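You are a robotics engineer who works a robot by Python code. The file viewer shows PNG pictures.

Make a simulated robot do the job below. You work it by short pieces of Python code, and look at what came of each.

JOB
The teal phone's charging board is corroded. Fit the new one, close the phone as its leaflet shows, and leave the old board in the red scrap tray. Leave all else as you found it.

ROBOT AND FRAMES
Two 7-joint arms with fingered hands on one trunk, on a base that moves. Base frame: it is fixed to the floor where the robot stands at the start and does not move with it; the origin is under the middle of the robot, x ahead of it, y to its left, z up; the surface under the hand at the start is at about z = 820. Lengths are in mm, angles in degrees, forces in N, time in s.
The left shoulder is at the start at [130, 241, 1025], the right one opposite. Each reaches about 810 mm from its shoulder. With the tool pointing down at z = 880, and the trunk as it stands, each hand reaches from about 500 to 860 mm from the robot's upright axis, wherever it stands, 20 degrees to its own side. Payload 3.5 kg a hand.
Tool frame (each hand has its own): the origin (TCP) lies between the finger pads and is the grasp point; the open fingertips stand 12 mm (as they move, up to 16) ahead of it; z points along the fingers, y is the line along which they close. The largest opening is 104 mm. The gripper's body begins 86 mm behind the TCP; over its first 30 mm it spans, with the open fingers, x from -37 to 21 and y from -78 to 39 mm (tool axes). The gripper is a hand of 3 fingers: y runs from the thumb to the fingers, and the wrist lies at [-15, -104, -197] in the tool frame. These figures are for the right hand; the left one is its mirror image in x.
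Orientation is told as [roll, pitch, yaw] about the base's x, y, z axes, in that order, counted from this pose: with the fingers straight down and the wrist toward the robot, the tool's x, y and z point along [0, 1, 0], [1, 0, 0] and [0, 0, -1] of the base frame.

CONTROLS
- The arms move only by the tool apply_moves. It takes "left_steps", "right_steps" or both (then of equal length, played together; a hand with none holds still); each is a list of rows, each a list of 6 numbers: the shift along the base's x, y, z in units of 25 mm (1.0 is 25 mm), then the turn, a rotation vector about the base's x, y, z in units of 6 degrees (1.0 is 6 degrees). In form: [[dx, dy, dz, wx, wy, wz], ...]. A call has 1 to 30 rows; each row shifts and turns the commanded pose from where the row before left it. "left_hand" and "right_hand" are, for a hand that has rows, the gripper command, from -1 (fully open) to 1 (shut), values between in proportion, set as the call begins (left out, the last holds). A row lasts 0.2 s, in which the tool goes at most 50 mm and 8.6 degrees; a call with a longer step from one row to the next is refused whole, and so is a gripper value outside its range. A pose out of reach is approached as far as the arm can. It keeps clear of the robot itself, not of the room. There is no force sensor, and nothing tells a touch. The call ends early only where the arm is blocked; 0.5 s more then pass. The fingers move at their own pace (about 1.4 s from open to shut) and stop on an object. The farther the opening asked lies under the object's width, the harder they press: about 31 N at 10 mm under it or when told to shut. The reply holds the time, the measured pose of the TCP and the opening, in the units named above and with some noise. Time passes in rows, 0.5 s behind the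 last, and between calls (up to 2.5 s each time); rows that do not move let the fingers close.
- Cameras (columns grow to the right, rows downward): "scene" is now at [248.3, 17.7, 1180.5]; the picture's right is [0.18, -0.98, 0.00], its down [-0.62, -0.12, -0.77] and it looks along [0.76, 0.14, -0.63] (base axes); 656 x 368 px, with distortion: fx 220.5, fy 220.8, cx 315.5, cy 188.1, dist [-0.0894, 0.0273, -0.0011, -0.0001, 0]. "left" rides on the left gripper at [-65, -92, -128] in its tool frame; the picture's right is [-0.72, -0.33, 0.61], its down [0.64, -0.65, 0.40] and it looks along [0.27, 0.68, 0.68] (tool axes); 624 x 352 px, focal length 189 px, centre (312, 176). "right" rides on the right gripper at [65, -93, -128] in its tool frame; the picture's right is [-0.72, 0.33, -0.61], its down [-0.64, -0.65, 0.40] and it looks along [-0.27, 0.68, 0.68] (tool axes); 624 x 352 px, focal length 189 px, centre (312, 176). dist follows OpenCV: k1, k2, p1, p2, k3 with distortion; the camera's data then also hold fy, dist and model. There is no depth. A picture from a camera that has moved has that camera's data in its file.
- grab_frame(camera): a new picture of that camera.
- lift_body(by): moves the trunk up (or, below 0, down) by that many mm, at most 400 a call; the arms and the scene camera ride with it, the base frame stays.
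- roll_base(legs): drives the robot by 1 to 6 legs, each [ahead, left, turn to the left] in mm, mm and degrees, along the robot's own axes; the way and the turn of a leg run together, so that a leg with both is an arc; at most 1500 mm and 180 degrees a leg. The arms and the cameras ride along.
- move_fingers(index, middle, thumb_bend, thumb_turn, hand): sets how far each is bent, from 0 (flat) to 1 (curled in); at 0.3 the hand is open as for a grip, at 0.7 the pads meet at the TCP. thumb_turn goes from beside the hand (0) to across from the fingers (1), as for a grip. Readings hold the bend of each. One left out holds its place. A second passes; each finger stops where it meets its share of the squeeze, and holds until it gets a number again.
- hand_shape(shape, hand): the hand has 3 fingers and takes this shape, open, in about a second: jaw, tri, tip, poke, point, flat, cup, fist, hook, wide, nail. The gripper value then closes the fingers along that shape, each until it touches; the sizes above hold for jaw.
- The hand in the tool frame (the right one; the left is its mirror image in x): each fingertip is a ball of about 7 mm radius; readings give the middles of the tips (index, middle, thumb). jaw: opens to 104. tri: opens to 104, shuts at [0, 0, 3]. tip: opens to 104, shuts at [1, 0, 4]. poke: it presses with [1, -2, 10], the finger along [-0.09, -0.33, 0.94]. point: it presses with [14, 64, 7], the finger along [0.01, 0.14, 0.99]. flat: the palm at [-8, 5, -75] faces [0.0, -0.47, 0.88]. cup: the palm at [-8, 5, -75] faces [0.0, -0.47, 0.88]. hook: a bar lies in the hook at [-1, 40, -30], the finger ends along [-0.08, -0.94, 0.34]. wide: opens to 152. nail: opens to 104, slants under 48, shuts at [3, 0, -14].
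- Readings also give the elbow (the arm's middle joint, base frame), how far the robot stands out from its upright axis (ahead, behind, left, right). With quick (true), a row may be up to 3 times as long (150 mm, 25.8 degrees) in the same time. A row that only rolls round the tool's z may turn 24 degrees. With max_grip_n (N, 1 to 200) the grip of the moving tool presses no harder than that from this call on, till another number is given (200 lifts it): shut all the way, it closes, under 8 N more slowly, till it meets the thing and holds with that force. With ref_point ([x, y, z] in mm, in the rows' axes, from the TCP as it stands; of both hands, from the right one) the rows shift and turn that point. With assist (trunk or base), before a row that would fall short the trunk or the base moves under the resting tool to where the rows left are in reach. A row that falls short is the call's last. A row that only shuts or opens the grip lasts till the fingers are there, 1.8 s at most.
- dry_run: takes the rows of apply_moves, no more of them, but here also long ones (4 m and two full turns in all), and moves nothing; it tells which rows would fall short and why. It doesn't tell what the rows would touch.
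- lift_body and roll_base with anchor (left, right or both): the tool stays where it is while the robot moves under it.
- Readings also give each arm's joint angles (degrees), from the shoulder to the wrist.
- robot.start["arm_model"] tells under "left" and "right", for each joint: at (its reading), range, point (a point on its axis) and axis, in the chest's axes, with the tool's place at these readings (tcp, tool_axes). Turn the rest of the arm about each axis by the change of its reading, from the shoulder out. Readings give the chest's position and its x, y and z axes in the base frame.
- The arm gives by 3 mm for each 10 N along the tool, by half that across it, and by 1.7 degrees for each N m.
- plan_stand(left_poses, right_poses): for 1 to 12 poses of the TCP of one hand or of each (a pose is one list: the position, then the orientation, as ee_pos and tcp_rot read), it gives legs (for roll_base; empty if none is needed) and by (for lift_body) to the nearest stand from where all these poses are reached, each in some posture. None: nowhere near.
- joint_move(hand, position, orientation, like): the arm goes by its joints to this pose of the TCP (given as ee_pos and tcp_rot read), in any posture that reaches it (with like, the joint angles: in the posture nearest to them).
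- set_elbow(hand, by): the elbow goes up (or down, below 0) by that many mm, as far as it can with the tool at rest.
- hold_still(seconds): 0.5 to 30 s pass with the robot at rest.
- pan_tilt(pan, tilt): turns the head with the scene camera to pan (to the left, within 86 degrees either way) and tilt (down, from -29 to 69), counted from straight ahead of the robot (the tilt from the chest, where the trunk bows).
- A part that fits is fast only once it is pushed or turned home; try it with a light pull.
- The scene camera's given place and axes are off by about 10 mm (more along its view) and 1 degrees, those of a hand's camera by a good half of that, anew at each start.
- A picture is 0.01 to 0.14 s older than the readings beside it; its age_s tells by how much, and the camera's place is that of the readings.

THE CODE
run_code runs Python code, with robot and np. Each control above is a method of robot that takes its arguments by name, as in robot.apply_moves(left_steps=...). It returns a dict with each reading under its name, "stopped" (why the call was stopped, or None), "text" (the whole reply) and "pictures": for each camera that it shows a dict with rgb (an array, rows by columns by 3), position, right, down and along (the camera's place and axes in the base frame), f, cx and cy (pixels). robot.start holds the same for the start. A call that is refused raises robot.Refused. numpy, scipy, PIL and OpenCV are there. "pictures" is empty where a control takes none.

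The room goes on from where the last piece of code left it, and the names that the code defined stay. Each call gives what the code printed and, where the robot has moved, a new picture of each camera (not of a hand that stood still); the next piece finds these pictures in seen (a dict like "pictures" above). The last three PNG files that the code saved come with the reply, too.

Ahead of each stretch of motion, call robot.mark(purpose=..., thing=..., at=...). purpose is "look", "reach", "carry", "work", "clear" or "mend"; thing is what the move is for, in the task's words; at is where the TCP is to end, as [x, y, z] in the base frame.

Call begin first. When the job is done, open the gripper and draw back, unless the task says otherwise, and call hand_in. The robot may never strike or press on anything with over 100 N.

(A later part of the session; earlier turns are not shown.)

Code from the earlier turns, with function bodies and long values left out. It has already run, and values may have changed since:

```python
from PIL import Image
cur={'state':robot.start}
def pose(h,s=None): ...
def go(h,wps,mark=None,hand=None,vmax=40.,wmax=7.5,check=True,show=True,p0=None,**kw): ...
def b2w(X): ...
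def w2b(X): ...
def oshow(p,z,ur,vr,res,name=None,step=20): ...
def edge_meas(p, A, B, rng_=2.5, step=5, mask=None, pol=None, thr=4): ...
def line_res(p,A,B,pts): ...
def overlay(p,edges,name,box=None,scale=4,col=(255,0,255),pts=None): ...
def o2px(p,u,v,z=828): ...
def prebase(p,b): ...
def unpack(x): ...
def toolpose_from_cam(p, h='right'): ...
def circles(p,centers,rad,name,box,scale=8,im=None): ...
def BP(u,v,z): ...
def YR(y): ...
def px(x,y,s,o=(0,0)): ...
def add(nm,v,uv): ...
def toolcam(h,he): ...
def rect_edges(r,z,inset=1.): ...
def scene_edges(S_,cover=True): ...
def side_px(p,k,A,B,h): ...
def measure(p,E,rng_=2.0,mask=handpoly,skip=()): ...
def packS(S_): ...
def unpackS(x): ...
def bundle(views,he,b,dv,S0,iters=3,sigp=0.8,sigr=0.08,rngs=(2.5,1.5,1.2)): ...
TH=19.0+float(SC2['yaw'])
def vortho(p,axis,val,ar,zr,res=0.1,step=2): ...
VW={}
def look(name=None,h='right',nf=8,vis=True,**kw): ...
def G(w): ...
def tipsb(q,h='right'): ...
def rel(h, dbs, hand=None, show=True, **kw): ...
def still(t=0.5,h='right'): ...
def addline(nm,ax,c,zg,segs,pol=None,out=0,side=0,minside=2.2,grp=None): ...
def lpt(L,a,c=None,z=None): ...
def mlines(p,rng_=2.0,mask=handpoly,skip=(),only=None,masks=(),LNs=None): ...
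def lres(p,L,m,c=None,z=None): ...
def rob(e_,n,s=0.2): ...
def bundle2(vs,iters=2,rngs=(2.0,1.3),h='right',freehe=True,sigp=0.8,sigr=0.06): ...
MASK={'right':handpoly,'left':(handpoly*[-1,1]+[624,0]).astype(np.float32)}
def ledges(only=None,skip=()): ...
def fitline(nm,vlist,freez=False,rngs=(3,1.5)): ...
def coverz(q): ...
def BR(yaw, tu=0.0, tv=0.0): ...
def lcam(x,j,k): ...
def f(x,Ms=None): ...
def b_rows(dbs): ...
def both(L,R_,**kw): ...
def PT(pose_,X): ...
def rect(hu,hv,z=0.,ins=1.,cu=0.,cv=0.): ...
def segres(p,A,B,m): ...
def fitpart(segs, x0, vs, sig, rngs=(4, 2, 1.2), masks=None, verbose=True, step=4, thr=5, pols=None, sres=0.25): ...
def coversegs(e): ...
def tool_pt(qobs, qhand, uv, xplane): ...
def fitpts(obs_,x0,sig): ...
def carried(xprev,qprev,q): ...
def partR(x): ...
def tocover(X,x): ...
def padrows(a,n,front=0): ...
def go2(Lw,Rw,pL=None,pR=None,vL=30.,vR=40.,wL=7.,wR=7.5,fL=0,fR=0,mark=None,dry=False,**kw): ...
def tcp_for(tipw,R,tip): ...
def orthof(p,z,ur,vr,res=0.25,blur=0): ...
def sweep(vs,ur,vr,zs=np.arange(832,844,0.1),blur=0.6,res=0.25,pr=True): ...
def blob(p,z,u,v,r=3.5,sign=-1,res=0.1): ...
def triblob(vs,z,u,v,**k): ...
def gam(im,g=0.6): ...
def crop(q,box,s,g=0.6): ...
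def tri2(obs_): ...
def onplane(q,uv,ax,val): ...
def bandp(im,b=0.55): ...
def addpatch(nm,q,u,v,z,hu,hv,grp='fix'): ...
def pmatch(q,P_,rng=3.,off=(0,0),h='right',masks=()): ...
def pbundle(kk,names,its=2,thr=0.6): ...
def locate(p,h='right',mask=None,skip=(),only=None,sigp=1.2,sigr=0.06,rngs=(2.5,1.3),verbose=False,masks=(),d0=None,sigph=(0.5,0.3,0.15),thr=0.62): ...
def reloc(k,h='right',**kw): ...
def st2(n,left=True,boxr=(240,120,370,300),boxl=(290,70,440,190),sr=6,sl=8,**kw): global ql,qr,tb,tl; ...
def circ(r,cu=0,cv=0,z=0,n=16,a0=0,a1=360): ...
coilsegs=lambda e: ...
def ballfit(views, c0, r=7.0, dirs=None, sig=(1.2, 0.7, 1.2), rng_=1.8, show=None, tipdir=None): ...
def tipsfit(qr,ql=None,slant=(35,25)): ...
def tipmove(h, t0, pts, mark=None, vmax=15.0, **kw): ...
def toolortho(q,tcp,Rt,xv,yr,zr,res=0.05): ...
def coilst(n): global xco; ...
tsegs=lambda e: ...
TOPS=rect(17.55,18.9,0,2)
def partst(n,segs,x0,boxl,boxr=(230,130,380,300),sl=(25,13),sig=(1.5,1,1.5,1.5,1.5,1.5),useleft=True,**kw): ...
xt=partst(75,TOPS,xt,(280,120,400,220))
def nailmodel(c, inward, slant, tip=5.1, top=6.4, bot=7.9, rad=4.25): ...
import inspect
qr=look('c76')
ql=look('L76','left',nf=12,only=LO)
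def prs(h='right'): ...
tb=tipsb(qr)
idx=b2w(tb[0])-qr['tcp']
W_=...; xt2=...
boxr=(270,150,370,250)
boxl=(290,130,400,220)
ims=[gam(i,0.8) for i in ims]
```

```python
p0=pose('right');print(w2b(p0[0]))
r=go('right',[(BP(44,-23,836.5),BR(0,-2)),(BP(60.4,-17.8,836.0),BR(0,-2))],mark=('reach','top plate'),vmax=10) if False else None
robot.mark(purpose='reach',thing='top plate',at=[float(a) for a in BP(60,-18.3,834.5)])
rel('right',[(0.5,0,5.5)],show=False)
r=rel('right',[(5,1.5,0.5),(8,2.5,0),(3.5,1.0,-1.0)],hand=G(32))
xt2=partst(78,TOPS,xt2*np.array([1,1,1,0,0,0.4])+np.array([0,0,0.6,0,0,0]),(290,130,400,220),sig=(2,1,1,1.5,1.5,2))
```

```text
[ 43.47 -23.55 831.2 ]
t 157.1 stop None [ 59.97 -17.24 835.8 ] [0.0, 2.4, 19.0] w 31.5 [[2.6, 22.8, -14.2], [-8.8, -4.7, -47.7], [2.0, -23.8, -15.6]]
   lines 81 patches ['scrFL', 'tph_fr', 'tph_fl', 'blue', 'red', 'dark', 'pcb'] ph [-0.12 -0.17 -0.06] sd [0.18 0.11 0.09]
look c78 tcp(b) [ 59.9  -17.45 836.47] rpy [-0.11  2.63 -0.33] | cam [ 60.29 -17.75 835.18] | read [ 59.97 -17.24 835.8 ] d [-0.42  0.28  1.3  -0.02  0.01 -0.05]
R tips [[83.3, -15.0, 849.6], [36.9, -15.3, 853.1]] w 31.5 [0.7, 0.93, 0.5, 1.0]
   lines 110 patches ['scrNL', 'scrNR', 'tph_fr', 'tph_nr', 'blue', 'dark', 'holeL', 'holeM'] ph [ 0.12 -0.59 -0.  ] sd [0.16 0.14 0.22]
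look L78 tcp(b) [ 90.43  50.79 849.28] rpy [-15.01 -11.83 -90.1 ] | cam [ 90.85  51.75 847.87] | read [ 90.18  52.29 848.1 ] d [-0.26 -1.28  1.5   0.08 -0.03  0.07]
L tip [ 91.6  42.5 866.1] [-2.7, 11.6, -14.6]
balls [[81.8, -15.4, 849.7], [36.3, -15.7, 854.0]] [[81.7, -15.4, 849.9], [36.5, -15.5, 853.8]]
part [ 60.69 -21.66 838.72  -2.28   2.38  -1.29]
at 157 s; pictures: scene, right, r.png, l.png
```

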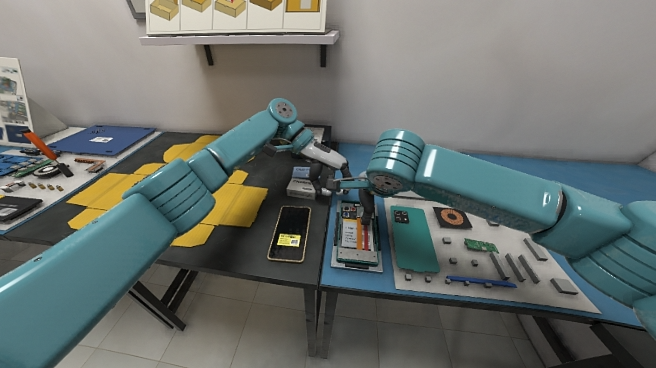

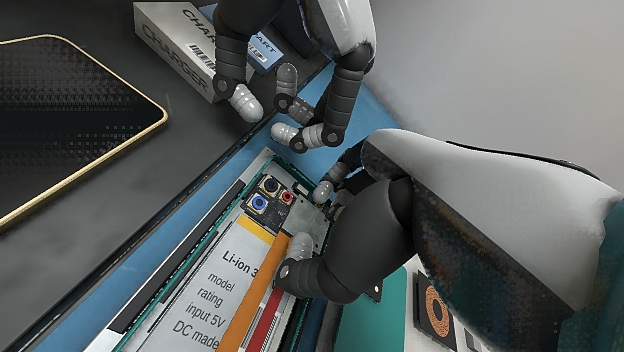

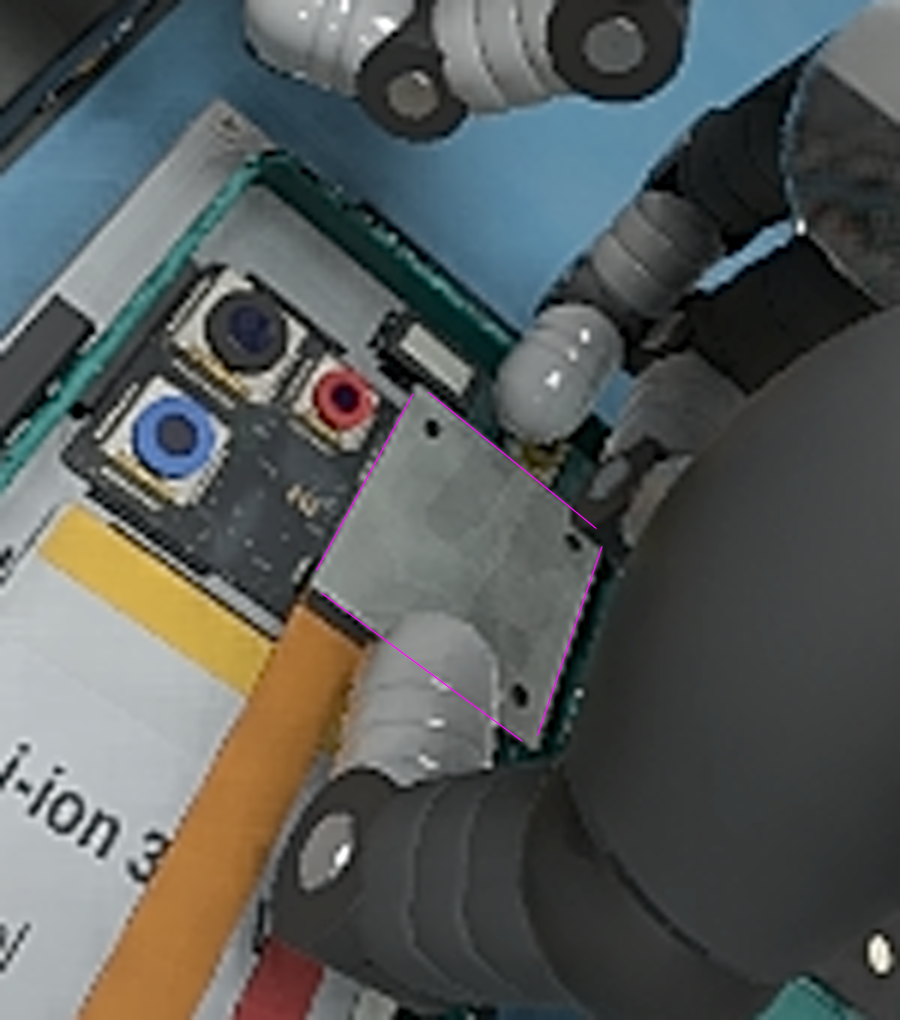

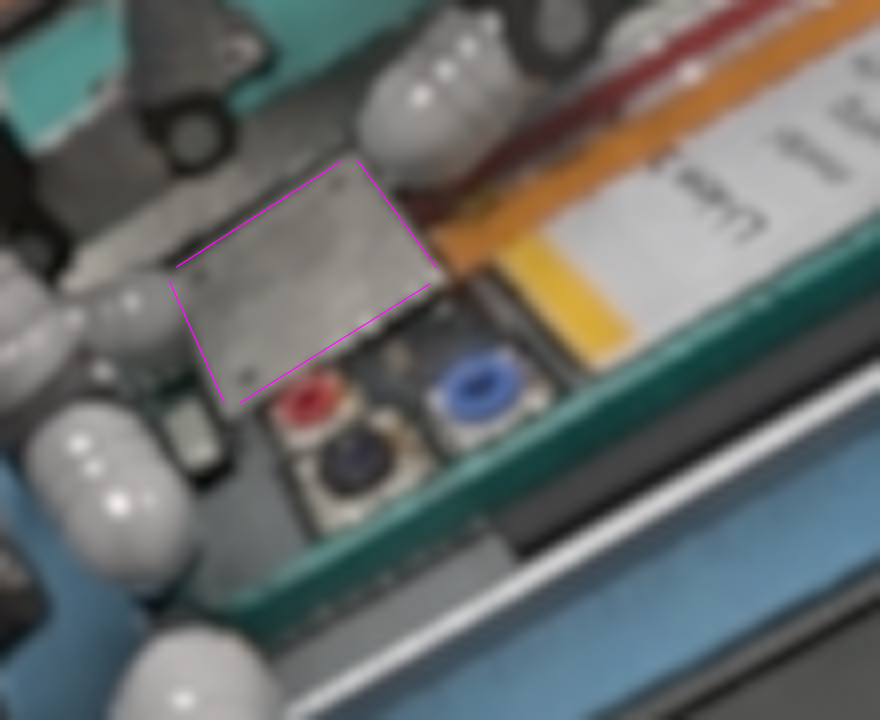

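```python
r=rel('right',[(1.0,-0.6,-2.5,0,-1.6,0),(0,0,-2.8),(0,0,-2.0)],ref_point=[0,0,15.])
xt2=partst(79,TOPS,xt2,(290,130,400,220),sig=(1.5,1,1,1.5,1.5,2))
Image.fromarray(crop(qr,(280,160,360,270),9,0.7)).save('a.png')
```

```text
t 158.0 stop None [ 61.76 -15.74 830.9 ] [0.2, 0.8, 18.9] w 31.9 [[2.6, 22.8, -14.2], [-8.8, -4.7, -47.7], [2.0, -23.8, -15.6]]
   lines 78 patches ['scrFL', 'tph_fr', 'tph_fl', 'blue', 'red', 'dark', 'pcb'] ph [-0.21 -0.11 -0.08] sd [0.18 0.09 0.1 ]
look c79 tcp(b) [ 60.6  -16.91 830.62] rpy [ 0.18  0.92 -0.3 ] | cam [ 59.89 -16.81 831.12] | read [ 61.76 -15.74 830.9 ] d [ 0.77  0.29 -0.49 -0.02  0.01 -0.07]
R tips [[83.6, -14.5, 844.5], [37.1, -14.8, 846.6]] w 31.9 [0.7, 0.93, 0.5, 1.0]
   lines 108 patches ['scrNL', 'tph_fr', 'tph_nr', 'blue', 'dark', 'pcb', 'holeL', 'holeM'] ph [ 0.15 -0.38  0.01] sd [0.16 0.14 0.21]
look L79 tcp(b) [ 90.11  50.66 849.4 ] rpy [-14.97 -11.83 -90.13] | cam [ 90.56  51.74 848.2 ] | read [ 89.96  52.26 848.4 ] d [-0.24 -1.4   1.31  0.09 -0.05  0.05]
L tip [ 91.3  42.3 866.3] [-2.7, 11.6, -14.6]
balls [[82.2, -15.0, 844.7], [37.3, -15.3, 846.2]] [[82.2, -14.9, 844.8], [36.8, -14.9, 846.8]]
part [ 60.81 -21.62 838.42  -3.2    3.17  -1.4 ]
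at 158 s; pictures: scene, right, r.png, l.png, a.png
```

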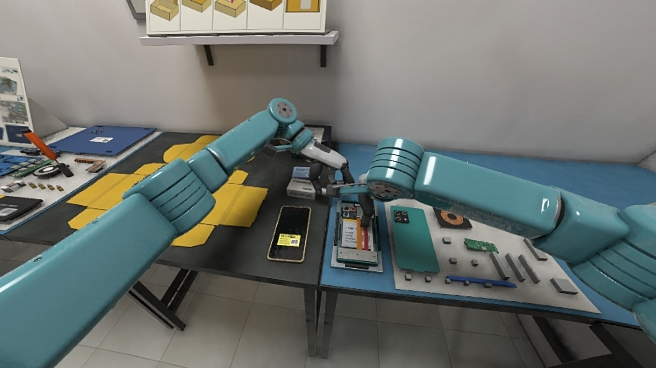

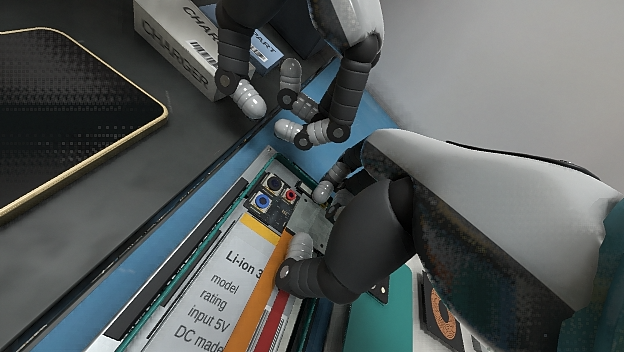

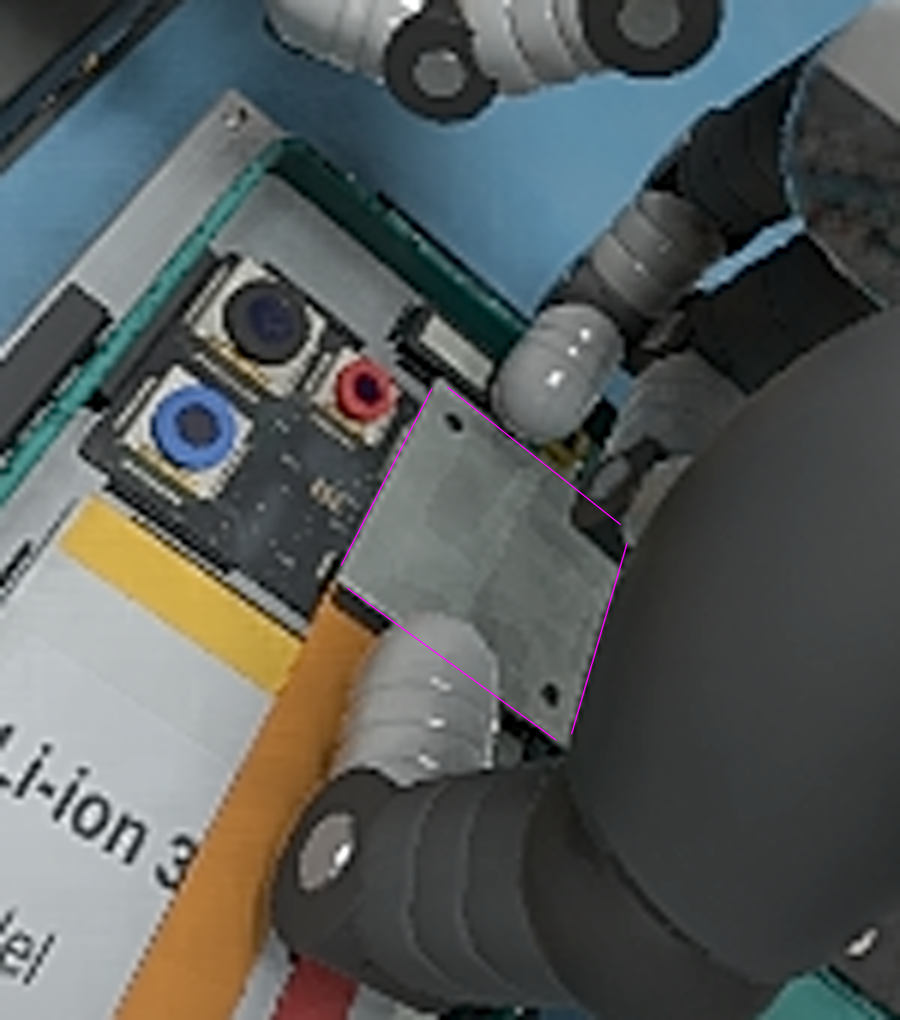

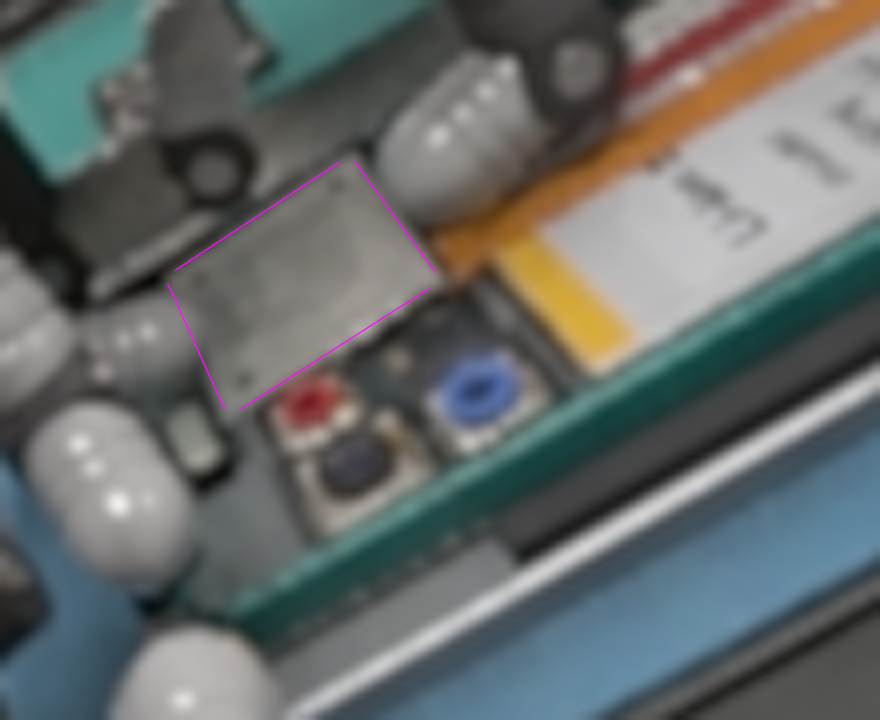

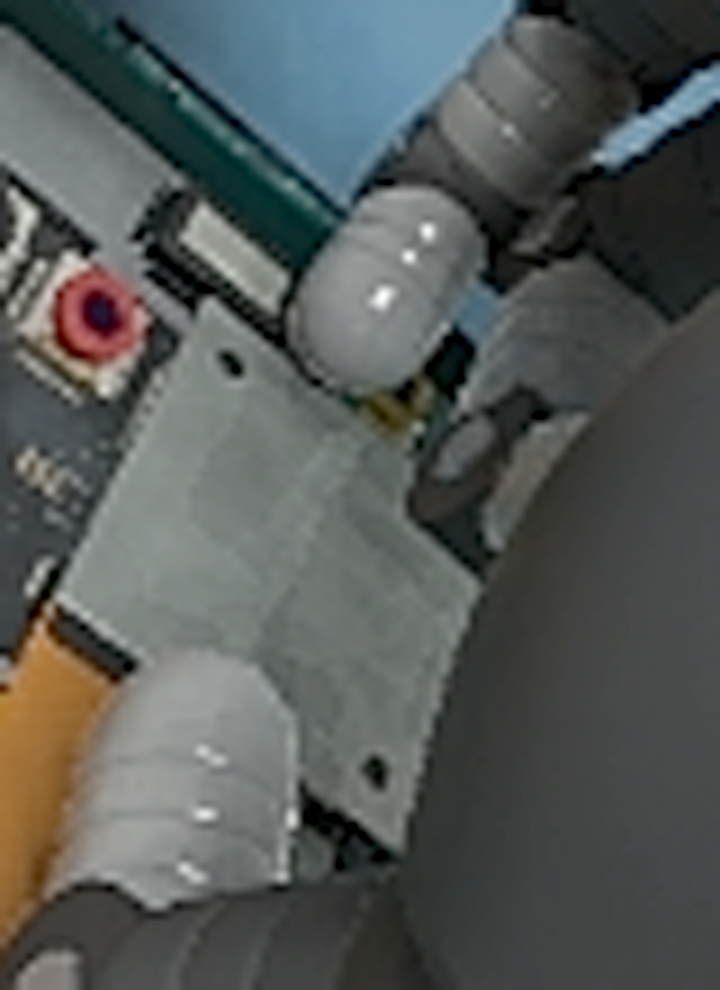

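```python
th=b2w(tb[2])-qr['tcp']
r=rel('right',[(0,0,0,0,2.2,0),(0,0,0)],ref_point=[float(a) for a in th])
xt2=partst(80,TOPS,xt2,(290,130,400,220),sig=(1.5,1,1,1.5,1.5,2))
Image.fromarray(crop(qr,(280,160,360,270),9,0.7)).save('a.png')
```

```text
t 158.6 stop None [ 61.41 -15.83 831.2 ] [0.1, 2.3, 18.9] w 32.6 [[2.1, 22.4, -15.2], [-8.8, -4.7, -47.7], [2.0, -23.8, -15.6]]
   lines 81 patches ['scrFL', 'tph_fr', 'tph_fl', 'blue', 'red', 'dark', 'pcb'] ph [-0.11 -0.08 -0.06] sd [0.18 0.11 0.11]
look c80 tcp(b) [ 60.6  -16.94 830.64] rpy [ 0.06  2.27 -0.31] | cam [ 62.3  -15.82 830.63] | read [ 61.41 -15.83 831.2 ] d [-1.1  -1.54  0.09 -0.01  0.05 -0.03]
R tips [[83.6, -15.0, 844.9], [37.4, -14.8, 847.2]] w 32.6 [0.7, 0.93, 0.5, 1.0]
   lines 110 patches ['scrNL', 'tph_fr', 'tph_nr', 'blue', 'dark', 'pcb', 'holeL', 'holeM'] ph [ 0.28 -0.47  0.04] sd [0.16 0.14 0.23]
look L80 tcp(b) [ 90.09  50.73 849.23] rpy [-15.   -11.84 -90.07] | cam [ 90.43  51.69 847.99] | read [ 89.83  52.2  848.2 ] d [-0.24 -1.28  1.34  0.08 -0.03  0.09]
L tip [ 91.2  42.4 866.1] [-2.7, 11.6, -14.6]
balls [[82.9, -15.1, 844.8], [37.4, -15.3, 847.1]] [[82.9, -15.1, 844.7], [36.9, -15.1, 847.9]]
part [ 61.32 -21.86 837.91  -4.09   2.51  -1.59]
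at 159 s; pictures: scene, r.png, l.png, a.png
```

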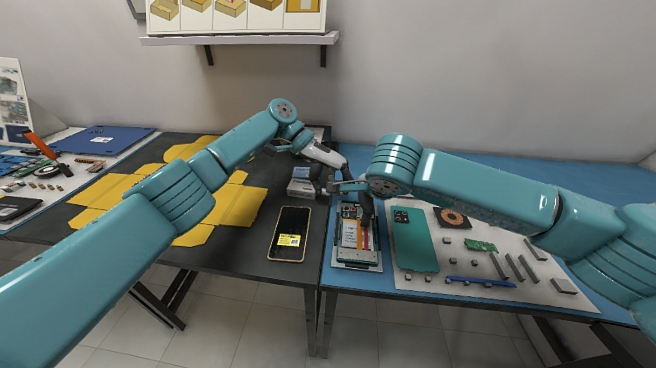

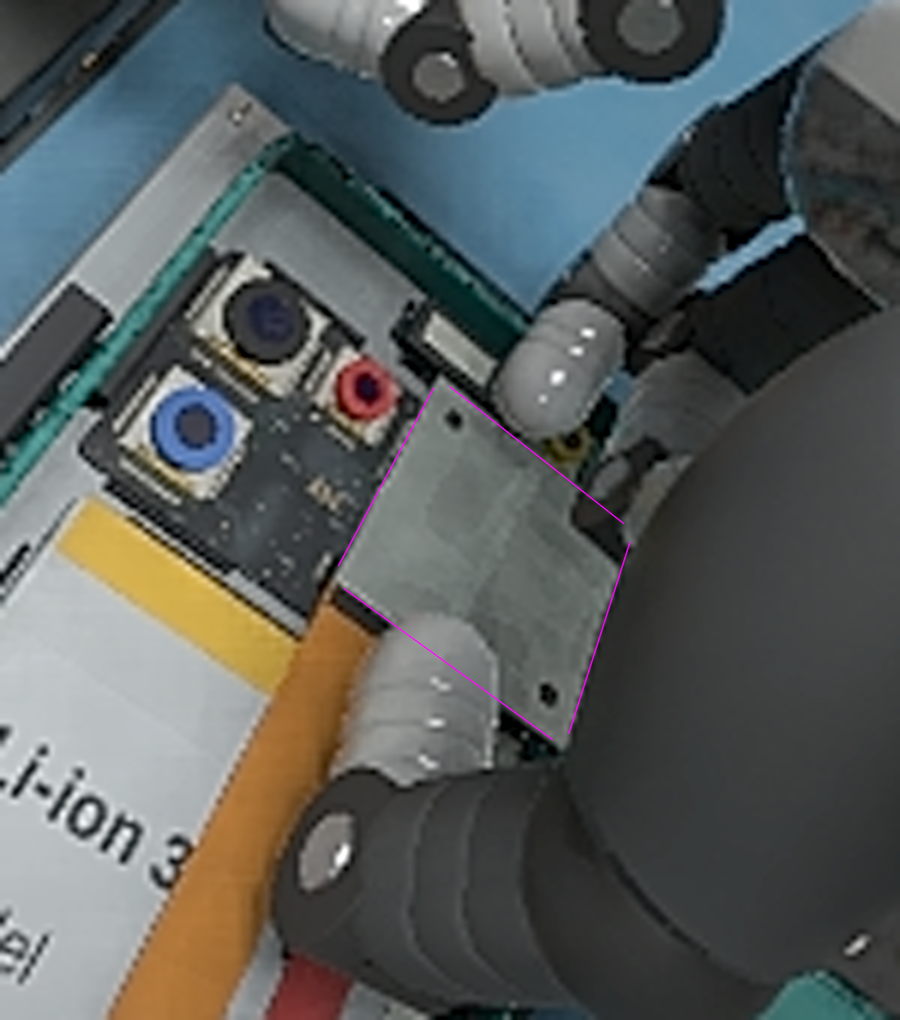

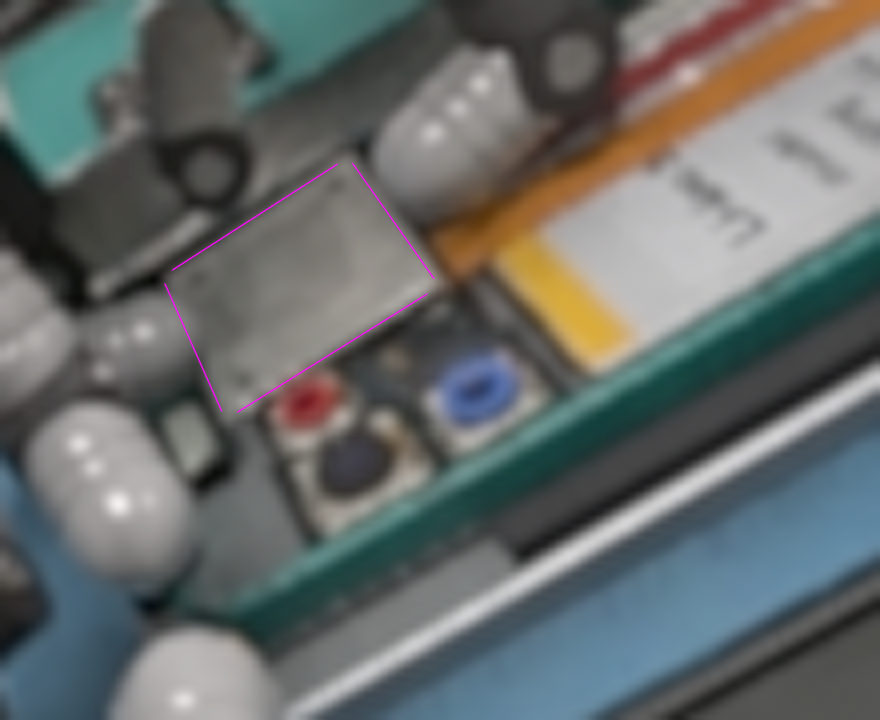

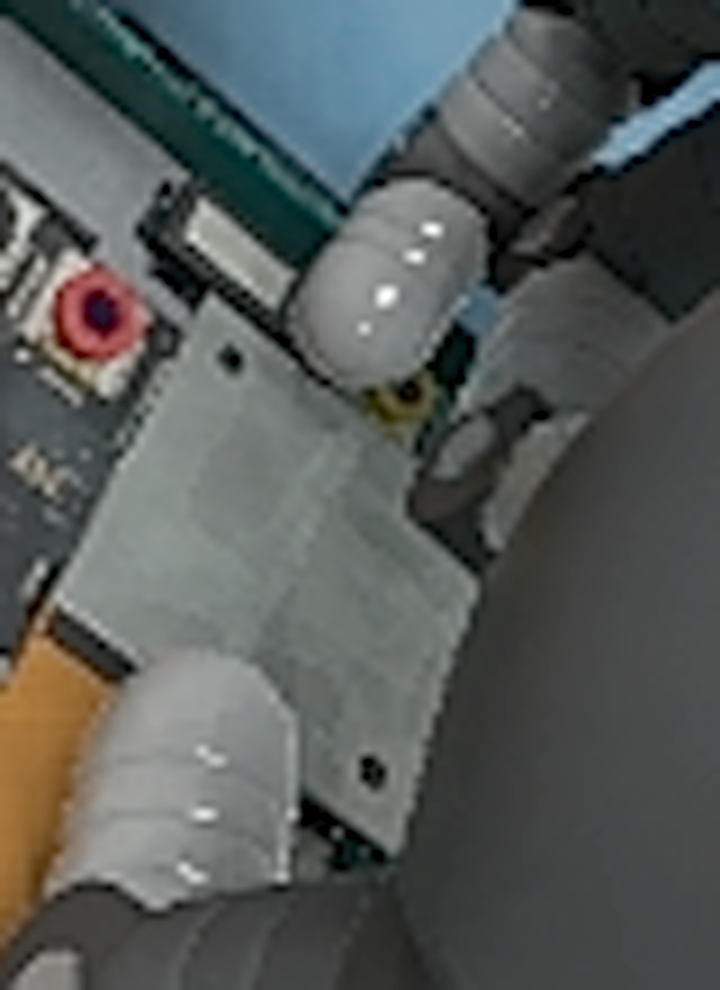

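```python
robot.mark(purpose='reach',thing='top plate',at=[float(a) for a in BP(54.6,-17,830)])
r=rel('right',[(-2,0,0),(-2.5,0,0),(-2,0,0)])
xt2=partst(81,TOPS,xt2+np.array([-1,0,0,0,0,0]),(290,130,400,220),sig=(2,1,1,1.5,1.5,2))
Image.fromarray(crop(qr,(280,160,360,270),9,0.7)).save('a.png')
```

```text
t 159.7 stop None [ 55.34 -15.62 829.7 ] [0.1, 2.2, 18.9] w 32.6 [[1.6, 24.3, -13.2], [-8.8, -4.7, -47.7], [2.0, -23.8, -15.6]]
   lines 79 patches ['scrFL', 'tph_fr', 'tph_fl', 'blue', 'red', 'dark', 'pcb'] ph [-0.2  -0.17 -0.07] sd [0.18 0.1  0.09]
look c81 tcp(b) [ 55.05 -16.5  830.26] rpy [ 0.    2.31 -0.28] | cam [ 54.97 -14.9  830.6 ] | read [ 55.34 -15.62 829.7 ] d [ 0.63 -1.18 -0.39 -0.09 -0.   -0.07]
R tips [[79.9, -15.0, 842.5], [31.9, -14.4, 846.8]] w 32.6 [0.68, 0.93, 0.5, 1.0]
   lines 108 patches ['scrNL', 'scrNR', 'tph_fr', 'tph_nr', 'blue', 'dark', 'pcb', 'holeL', 'holeM'] ph [-0.01 -0.52  0.01] sd [0.16 0.14 0.21]
look L81 tcp(b) [ 90.23  50.77 849.42] rpy [-14.99 -11.84 -90.09] | cam [ 90.65  51.7  848.1 ] | read [ 89.93  52.17 848.4 ] d [-0.29 -1.27  1.42  0.08 -0.03  0.08]
L tip [ 91.4  42.5 866.3] [-2.7, 11.6, -14.6]
balls [[78.4, -15.1, 842.1], [31.4, -14.6, 847.7]] [[79.1, -15.2, 842.4], [31.5, -14.7, 847.5]]
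part [ 59.05 -22.13 837.3   -4.65   2.4   -0.96]
at 160 s; pictures: scene, right, r.png, l.png, a.png
```

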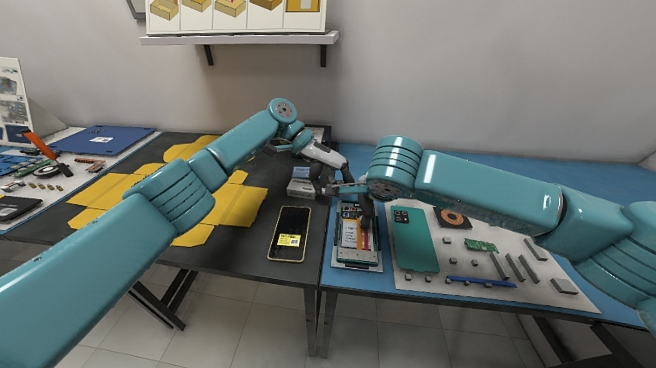

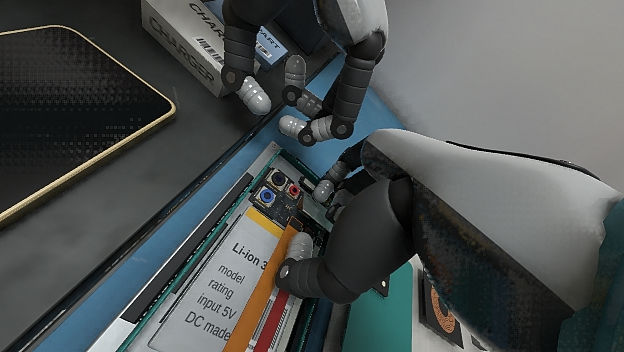

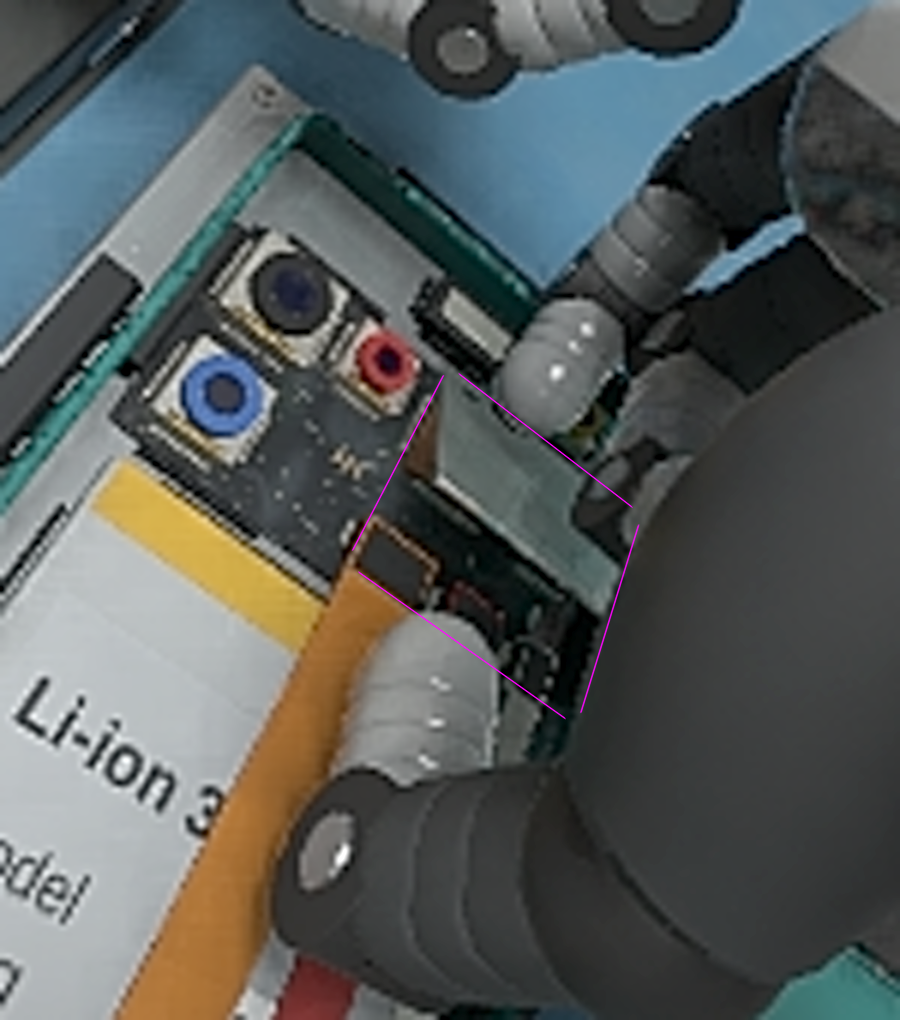

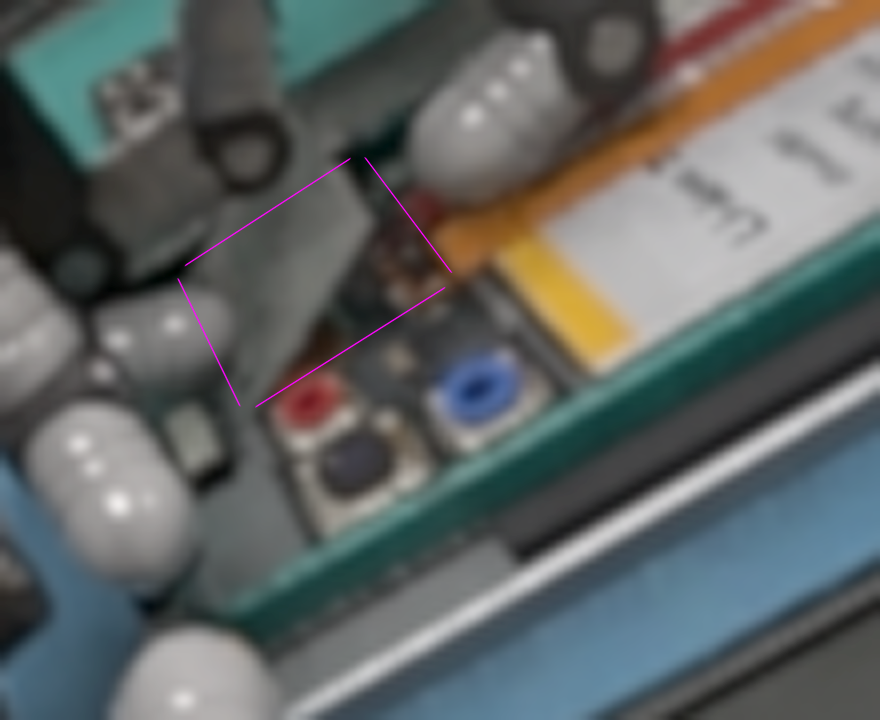

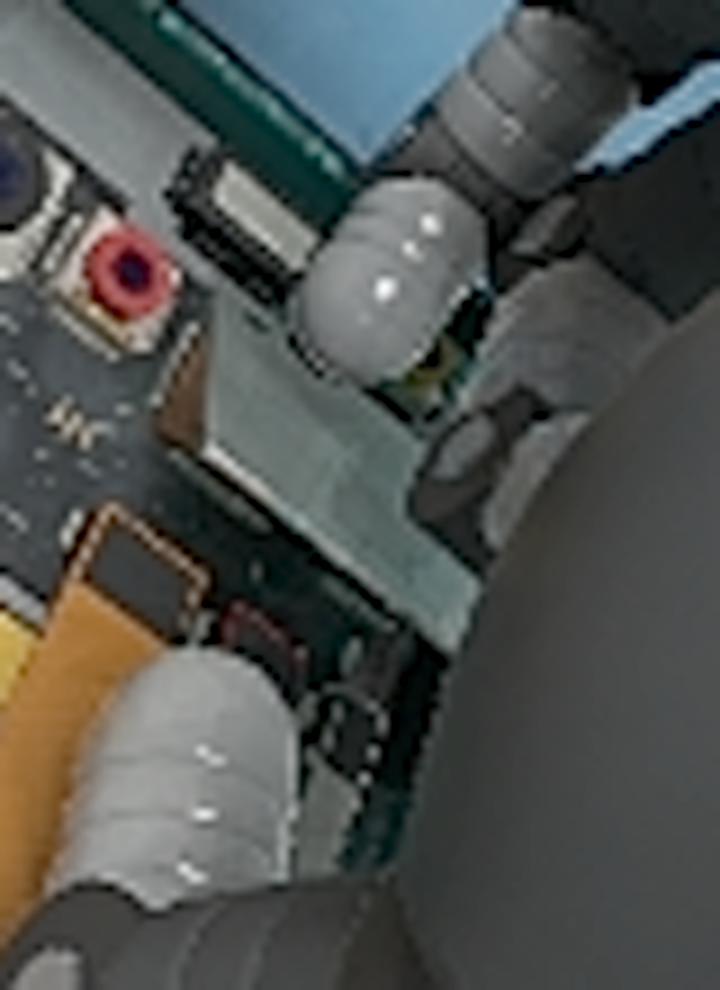

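```python
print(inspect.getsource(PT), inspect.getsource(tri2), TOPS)
# near-left corner picked in both views
pr_=np.array([280+207/9-0.5,160+443/9-0.5]);pl_=np.array([290+373/8-0.5,130+213/8-0.5])
try: print(tri2(qr,pr_,ql,pl_))
except Exception as e: print(e)
best=[]
for pit in (25,30,35):
    c=np.array([71.5,-22,837.5])+10.5*np.array([-np.cos(np.radians(pit)),0,np.sin(np.radians(pit))])
    x_,W_=fitpart(TOPS,np.array([*c,0,pit,-1]),[qr,ql],(3,1.5,3,3,6,3),masks=[MASK['right'],MASK['left']],rngs=(3,2,1.2),verbose=False);print(x_)
    best.append((x_,W_))
x_,W_=best[1]
Image.fromarray(gam(overlay(qr,W_,None,(280,160,360,270),9),0.7)).save('r.png')
Image.fromarray(gam(overlay(ql,W_,None,(290,130,400,220),8),0.8)).save('l.png')
```

```text
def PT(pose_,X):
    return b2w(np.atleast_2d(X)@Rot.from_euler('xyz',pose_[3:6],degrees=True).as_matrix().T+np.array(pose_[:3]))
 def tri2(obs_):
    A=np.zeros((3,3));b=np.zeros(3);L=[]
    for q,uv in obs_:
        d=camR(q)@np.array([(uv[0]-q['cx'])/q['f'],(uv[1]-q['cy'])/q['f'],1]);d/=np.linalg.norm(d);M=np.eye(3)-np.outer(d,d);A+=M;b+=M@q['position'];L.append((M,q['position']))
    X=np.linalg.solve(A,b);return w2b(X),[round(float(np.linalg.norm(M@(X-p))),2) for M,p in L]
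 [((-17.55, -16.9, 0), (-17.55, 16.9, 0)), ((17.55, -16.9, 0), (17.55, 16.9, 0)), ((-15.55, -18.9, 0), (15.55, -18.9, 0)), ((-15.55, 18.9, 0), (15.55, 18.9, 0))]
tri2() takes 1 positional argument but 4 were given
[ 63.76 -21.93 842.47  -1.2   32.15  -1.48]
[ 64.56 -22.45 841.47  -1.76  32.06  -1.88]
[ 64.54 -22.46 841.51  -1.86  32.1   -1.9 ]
at 160 s; pictures: r.png, l.png
```

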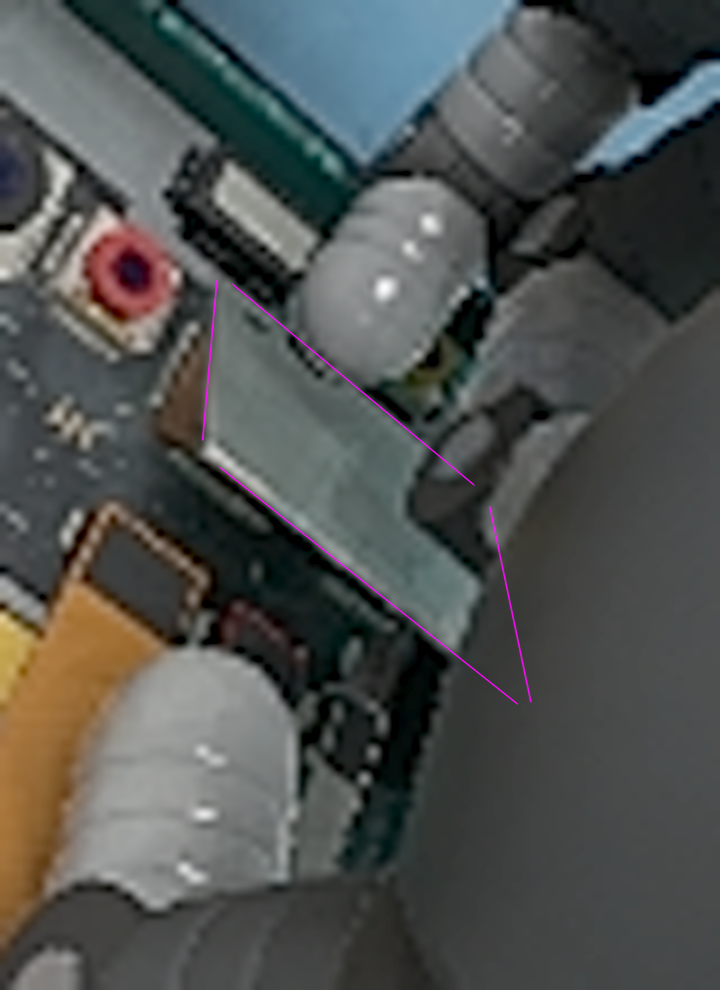

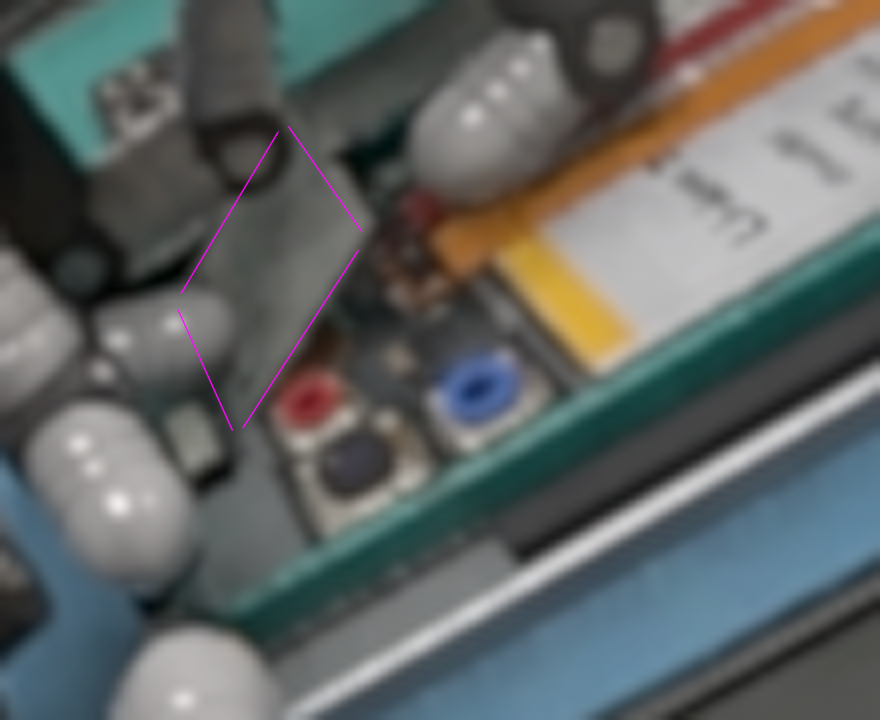

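```python
for k,q in VW.items():
    if k[0] in 'Ll' and 'state' in q:
        s=q['state'];print(k,s['left_shape'],w2b(np.array(s['left_ee_pos'])).round(0),np.round(np.array(s['left_tcp_rot'])-[0,0,TH]),'tip',tipsb(q,'left')[0].round(0),np.round(s['left_joint angles']).astype(int).tolist(),'| R',w2b(np.array(s['right_ee_pos'])).round(0),np.round(s['right_tcp_rot'][2]-TH))
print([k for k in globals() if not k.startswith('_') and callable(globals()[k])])
```

```text
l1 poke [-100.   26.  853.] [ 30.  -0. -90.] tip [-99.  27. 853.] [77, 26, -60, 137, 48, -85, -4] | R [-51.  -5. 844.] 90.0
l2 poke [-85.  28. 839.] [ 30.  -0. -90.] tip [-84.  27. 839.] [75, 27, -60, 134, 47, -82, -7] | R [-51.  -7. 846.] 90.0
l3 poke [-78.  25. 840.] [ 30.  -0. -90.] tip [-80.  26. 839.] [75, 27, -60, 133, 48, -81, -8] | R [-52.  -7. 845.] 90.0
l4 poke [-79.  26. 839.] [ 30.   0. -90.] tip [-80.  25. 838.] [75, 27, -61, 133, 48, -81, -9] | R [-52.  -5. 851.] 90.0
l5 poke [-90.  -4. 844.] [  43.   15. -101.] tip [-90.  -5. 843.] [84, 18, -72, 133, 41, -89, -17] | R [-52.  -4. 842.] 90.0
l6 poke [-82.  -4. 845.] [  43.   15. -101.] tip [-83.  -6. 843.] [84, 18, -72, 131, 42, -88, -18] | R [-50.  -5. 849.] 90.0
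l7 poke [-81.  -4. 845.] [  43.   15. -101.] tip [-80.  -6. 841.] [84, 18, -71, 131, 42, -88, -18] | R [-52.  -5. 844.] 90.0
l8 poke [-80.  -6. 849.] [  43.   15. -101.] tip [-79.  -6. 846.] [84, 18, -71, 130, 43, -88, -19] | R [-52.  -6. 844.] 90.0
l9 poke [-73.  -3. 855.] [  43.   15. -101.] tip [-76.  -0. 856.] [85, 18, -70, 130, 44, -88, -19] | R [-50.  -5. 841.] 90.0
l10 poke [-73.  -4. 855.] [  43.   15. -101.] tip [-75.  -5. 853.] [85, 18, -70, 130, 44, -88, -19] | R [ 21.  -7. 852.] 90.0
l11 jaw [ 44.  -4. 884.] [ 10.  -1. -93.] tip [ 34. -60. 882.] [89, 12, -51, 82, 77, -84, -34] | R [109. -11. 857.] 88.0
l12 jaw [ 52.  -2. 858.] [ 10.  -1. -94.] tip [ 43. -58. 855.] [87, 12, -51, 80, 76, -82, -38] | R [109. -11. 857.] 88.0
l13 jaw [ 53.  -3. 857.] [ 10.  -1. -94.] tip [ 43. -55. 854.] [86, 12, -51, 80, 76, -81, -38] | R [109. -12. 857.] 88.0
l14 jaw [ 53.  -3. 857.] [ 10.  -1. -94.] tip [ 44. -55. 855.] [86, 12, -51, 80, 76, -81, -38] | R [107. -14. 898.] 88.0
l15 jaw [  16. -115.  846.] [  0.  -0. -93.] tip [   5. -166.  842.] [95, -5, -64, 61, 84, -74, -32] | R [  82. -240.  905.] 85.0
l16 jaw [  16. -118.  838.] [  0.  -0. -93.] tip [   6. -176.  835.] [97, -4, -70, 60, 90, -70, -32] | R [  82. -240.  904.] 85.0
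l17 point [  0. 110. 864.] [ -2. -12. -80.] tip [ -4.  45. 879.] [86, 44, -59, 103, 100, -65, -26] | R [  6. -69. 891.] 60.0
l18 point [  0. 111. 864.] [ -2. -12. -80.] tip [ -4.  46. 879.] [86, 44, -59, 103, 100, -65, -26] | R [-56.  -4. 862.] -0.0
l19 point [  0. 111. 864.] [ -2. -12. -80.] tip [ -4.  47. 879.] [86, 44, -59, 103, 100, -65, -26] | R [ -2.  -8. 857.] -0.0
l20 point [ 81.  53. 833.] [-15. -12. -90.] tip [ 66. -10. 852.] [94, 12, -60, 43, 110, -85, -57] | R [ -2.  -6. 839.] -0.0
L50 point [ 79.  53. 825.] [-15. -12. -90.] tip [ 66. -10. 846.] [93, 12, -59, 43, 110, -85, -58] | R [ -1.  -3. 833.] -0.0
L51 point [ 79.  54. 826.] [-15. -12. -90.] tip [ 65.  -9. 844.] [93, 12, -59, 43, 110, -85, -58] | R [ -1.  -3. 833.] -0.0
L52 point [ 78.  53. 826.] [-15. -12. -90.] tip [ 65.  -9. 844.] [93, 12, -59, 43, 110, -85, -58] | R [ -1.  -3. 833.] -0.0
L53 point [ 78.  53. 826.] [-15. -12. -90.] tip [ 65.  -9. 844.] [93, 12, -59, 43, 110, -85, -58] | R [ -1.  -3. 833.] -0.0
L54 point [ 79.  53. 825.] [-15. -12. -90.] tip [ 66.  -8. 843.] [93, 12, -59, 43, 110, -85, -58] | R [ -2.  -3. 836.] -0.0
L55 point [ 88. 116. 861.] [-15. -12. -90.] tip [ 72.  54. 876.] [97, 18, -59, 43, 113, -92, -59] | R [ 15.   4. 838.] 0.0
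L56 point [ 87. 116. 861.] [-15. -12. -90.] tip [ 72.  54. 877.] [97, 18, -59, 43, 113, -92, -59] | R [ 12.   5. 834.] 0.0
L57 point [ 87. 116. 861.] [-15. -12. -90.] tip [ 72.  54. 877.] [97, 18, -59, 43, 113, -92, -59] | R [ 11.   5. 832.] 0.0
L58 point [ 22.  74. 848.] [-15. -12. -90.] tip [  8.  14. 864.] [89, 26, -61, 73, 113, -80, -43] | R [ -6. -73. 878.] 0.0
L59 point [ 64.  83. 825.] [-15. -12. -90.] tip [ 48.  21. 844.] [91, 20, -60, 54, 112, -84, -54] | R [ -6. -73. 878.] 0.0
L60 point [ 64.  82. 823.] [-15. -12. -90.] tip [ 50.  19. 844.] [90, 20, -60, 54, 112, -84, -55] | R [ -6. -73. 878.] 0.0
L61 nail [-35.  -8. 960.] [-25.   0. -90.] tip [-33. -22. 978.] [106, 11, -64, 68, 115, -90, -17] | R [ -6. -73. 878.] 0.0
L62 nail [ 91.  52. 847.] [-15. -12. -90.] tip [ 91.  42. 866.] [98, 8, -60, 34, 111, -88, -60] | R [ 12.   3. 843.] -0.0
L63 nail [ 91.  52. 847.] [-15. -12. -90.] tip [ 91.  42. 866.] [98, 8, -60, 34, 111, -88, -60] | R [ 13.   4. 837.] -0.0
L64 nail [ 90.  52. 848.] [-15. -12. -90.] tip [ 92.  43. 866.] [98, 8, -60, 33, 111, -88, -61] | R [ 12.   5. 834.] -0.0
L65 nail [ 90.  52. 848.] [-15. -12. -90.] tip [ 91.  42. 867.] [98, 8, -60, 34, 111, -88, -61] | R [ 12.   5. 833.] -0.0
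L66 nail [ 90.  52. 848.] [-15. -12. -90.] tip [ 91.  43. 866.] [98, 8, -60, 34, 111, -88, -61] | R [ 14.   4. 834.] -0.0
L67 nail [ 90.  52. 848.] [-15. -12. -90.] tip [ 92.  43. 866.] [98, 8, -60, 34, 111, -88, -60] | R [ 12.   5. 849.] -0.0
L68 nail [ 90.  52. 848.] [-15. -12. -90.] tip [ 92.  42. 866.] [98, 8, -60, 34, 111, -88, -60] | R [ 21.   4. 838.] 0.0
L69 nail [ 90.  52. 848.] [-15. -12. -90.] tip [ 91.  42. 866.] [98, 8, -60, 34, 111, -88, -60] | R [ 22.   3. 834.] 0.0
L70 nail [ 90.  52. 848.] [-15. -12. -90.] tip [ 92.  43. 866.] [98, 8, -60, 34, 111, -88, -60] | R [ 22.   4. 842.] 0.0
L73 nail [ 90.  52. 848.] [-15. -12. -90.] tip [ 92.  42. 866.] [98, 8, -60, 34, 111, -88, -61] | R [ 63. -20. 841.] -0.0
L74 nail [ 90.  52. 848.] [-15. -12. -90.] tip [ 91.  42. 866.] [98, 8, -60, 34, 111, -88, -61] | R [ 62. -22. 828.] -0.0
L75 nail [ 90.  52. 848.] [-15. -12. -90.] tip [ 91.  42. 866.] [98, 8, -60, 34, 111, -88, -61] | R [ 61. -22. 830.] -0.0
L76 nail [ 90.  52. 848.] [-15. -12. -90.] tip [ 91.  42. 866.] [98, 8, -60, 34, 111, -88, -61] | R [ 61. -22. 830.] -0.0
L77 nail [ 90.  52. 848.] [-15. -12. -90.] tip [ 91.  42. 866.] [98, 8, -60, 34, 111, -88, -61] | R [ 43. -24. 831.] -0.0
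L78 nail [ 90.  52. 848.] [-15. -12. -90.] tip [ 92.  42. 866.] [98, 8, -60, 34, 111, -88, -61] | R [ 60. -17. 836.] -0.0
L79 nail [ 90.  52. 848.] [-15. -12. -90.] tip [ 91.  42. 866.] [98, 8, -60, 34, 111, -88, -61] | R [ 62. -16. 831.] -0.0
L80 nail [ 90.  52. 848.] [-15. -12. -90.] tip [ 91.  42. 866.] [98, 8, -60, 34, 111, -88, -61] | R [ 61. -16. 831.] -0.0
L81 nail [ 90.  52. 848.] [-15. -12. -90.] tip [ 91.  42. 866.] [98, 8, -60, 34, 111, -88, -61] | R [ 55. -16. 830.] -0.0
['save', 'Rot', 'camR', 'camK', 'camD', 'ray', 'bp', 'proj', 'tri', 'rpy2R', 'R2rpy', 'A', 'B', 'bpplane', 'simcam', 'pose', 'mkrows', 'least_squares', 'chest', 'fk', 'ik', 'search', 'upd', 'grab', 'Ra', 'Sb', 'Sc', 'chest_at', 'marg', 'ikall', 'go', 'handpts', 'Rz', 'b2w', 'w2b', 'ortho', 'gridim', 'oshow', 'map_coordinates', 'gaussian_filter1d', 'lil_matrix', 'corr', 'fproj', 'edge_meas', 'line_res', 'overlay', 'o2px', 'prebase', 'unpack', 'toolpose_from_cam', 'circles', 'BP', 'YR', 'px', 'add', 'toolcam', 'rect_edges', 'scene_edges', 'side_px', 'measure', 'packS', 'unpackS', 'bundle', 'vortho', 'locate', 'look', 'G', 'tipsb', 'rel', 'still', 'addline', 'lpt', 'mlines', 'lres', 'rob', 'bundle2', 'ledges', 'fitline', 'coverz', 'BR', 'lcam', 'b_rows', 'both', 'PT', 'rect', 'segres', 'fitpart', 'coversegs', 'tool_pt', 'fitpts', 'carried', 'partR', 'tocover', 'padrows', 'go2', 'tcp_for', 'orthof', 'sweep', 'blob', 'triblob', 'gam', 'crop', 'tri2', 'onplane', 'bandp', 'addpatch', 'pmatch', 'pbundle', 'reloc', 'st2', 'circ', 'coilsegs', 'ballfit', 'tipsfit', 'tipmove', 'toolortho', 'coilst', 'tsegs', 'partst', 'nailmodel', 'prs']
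at 160 s; pictures: none, as the robot has not moved
```

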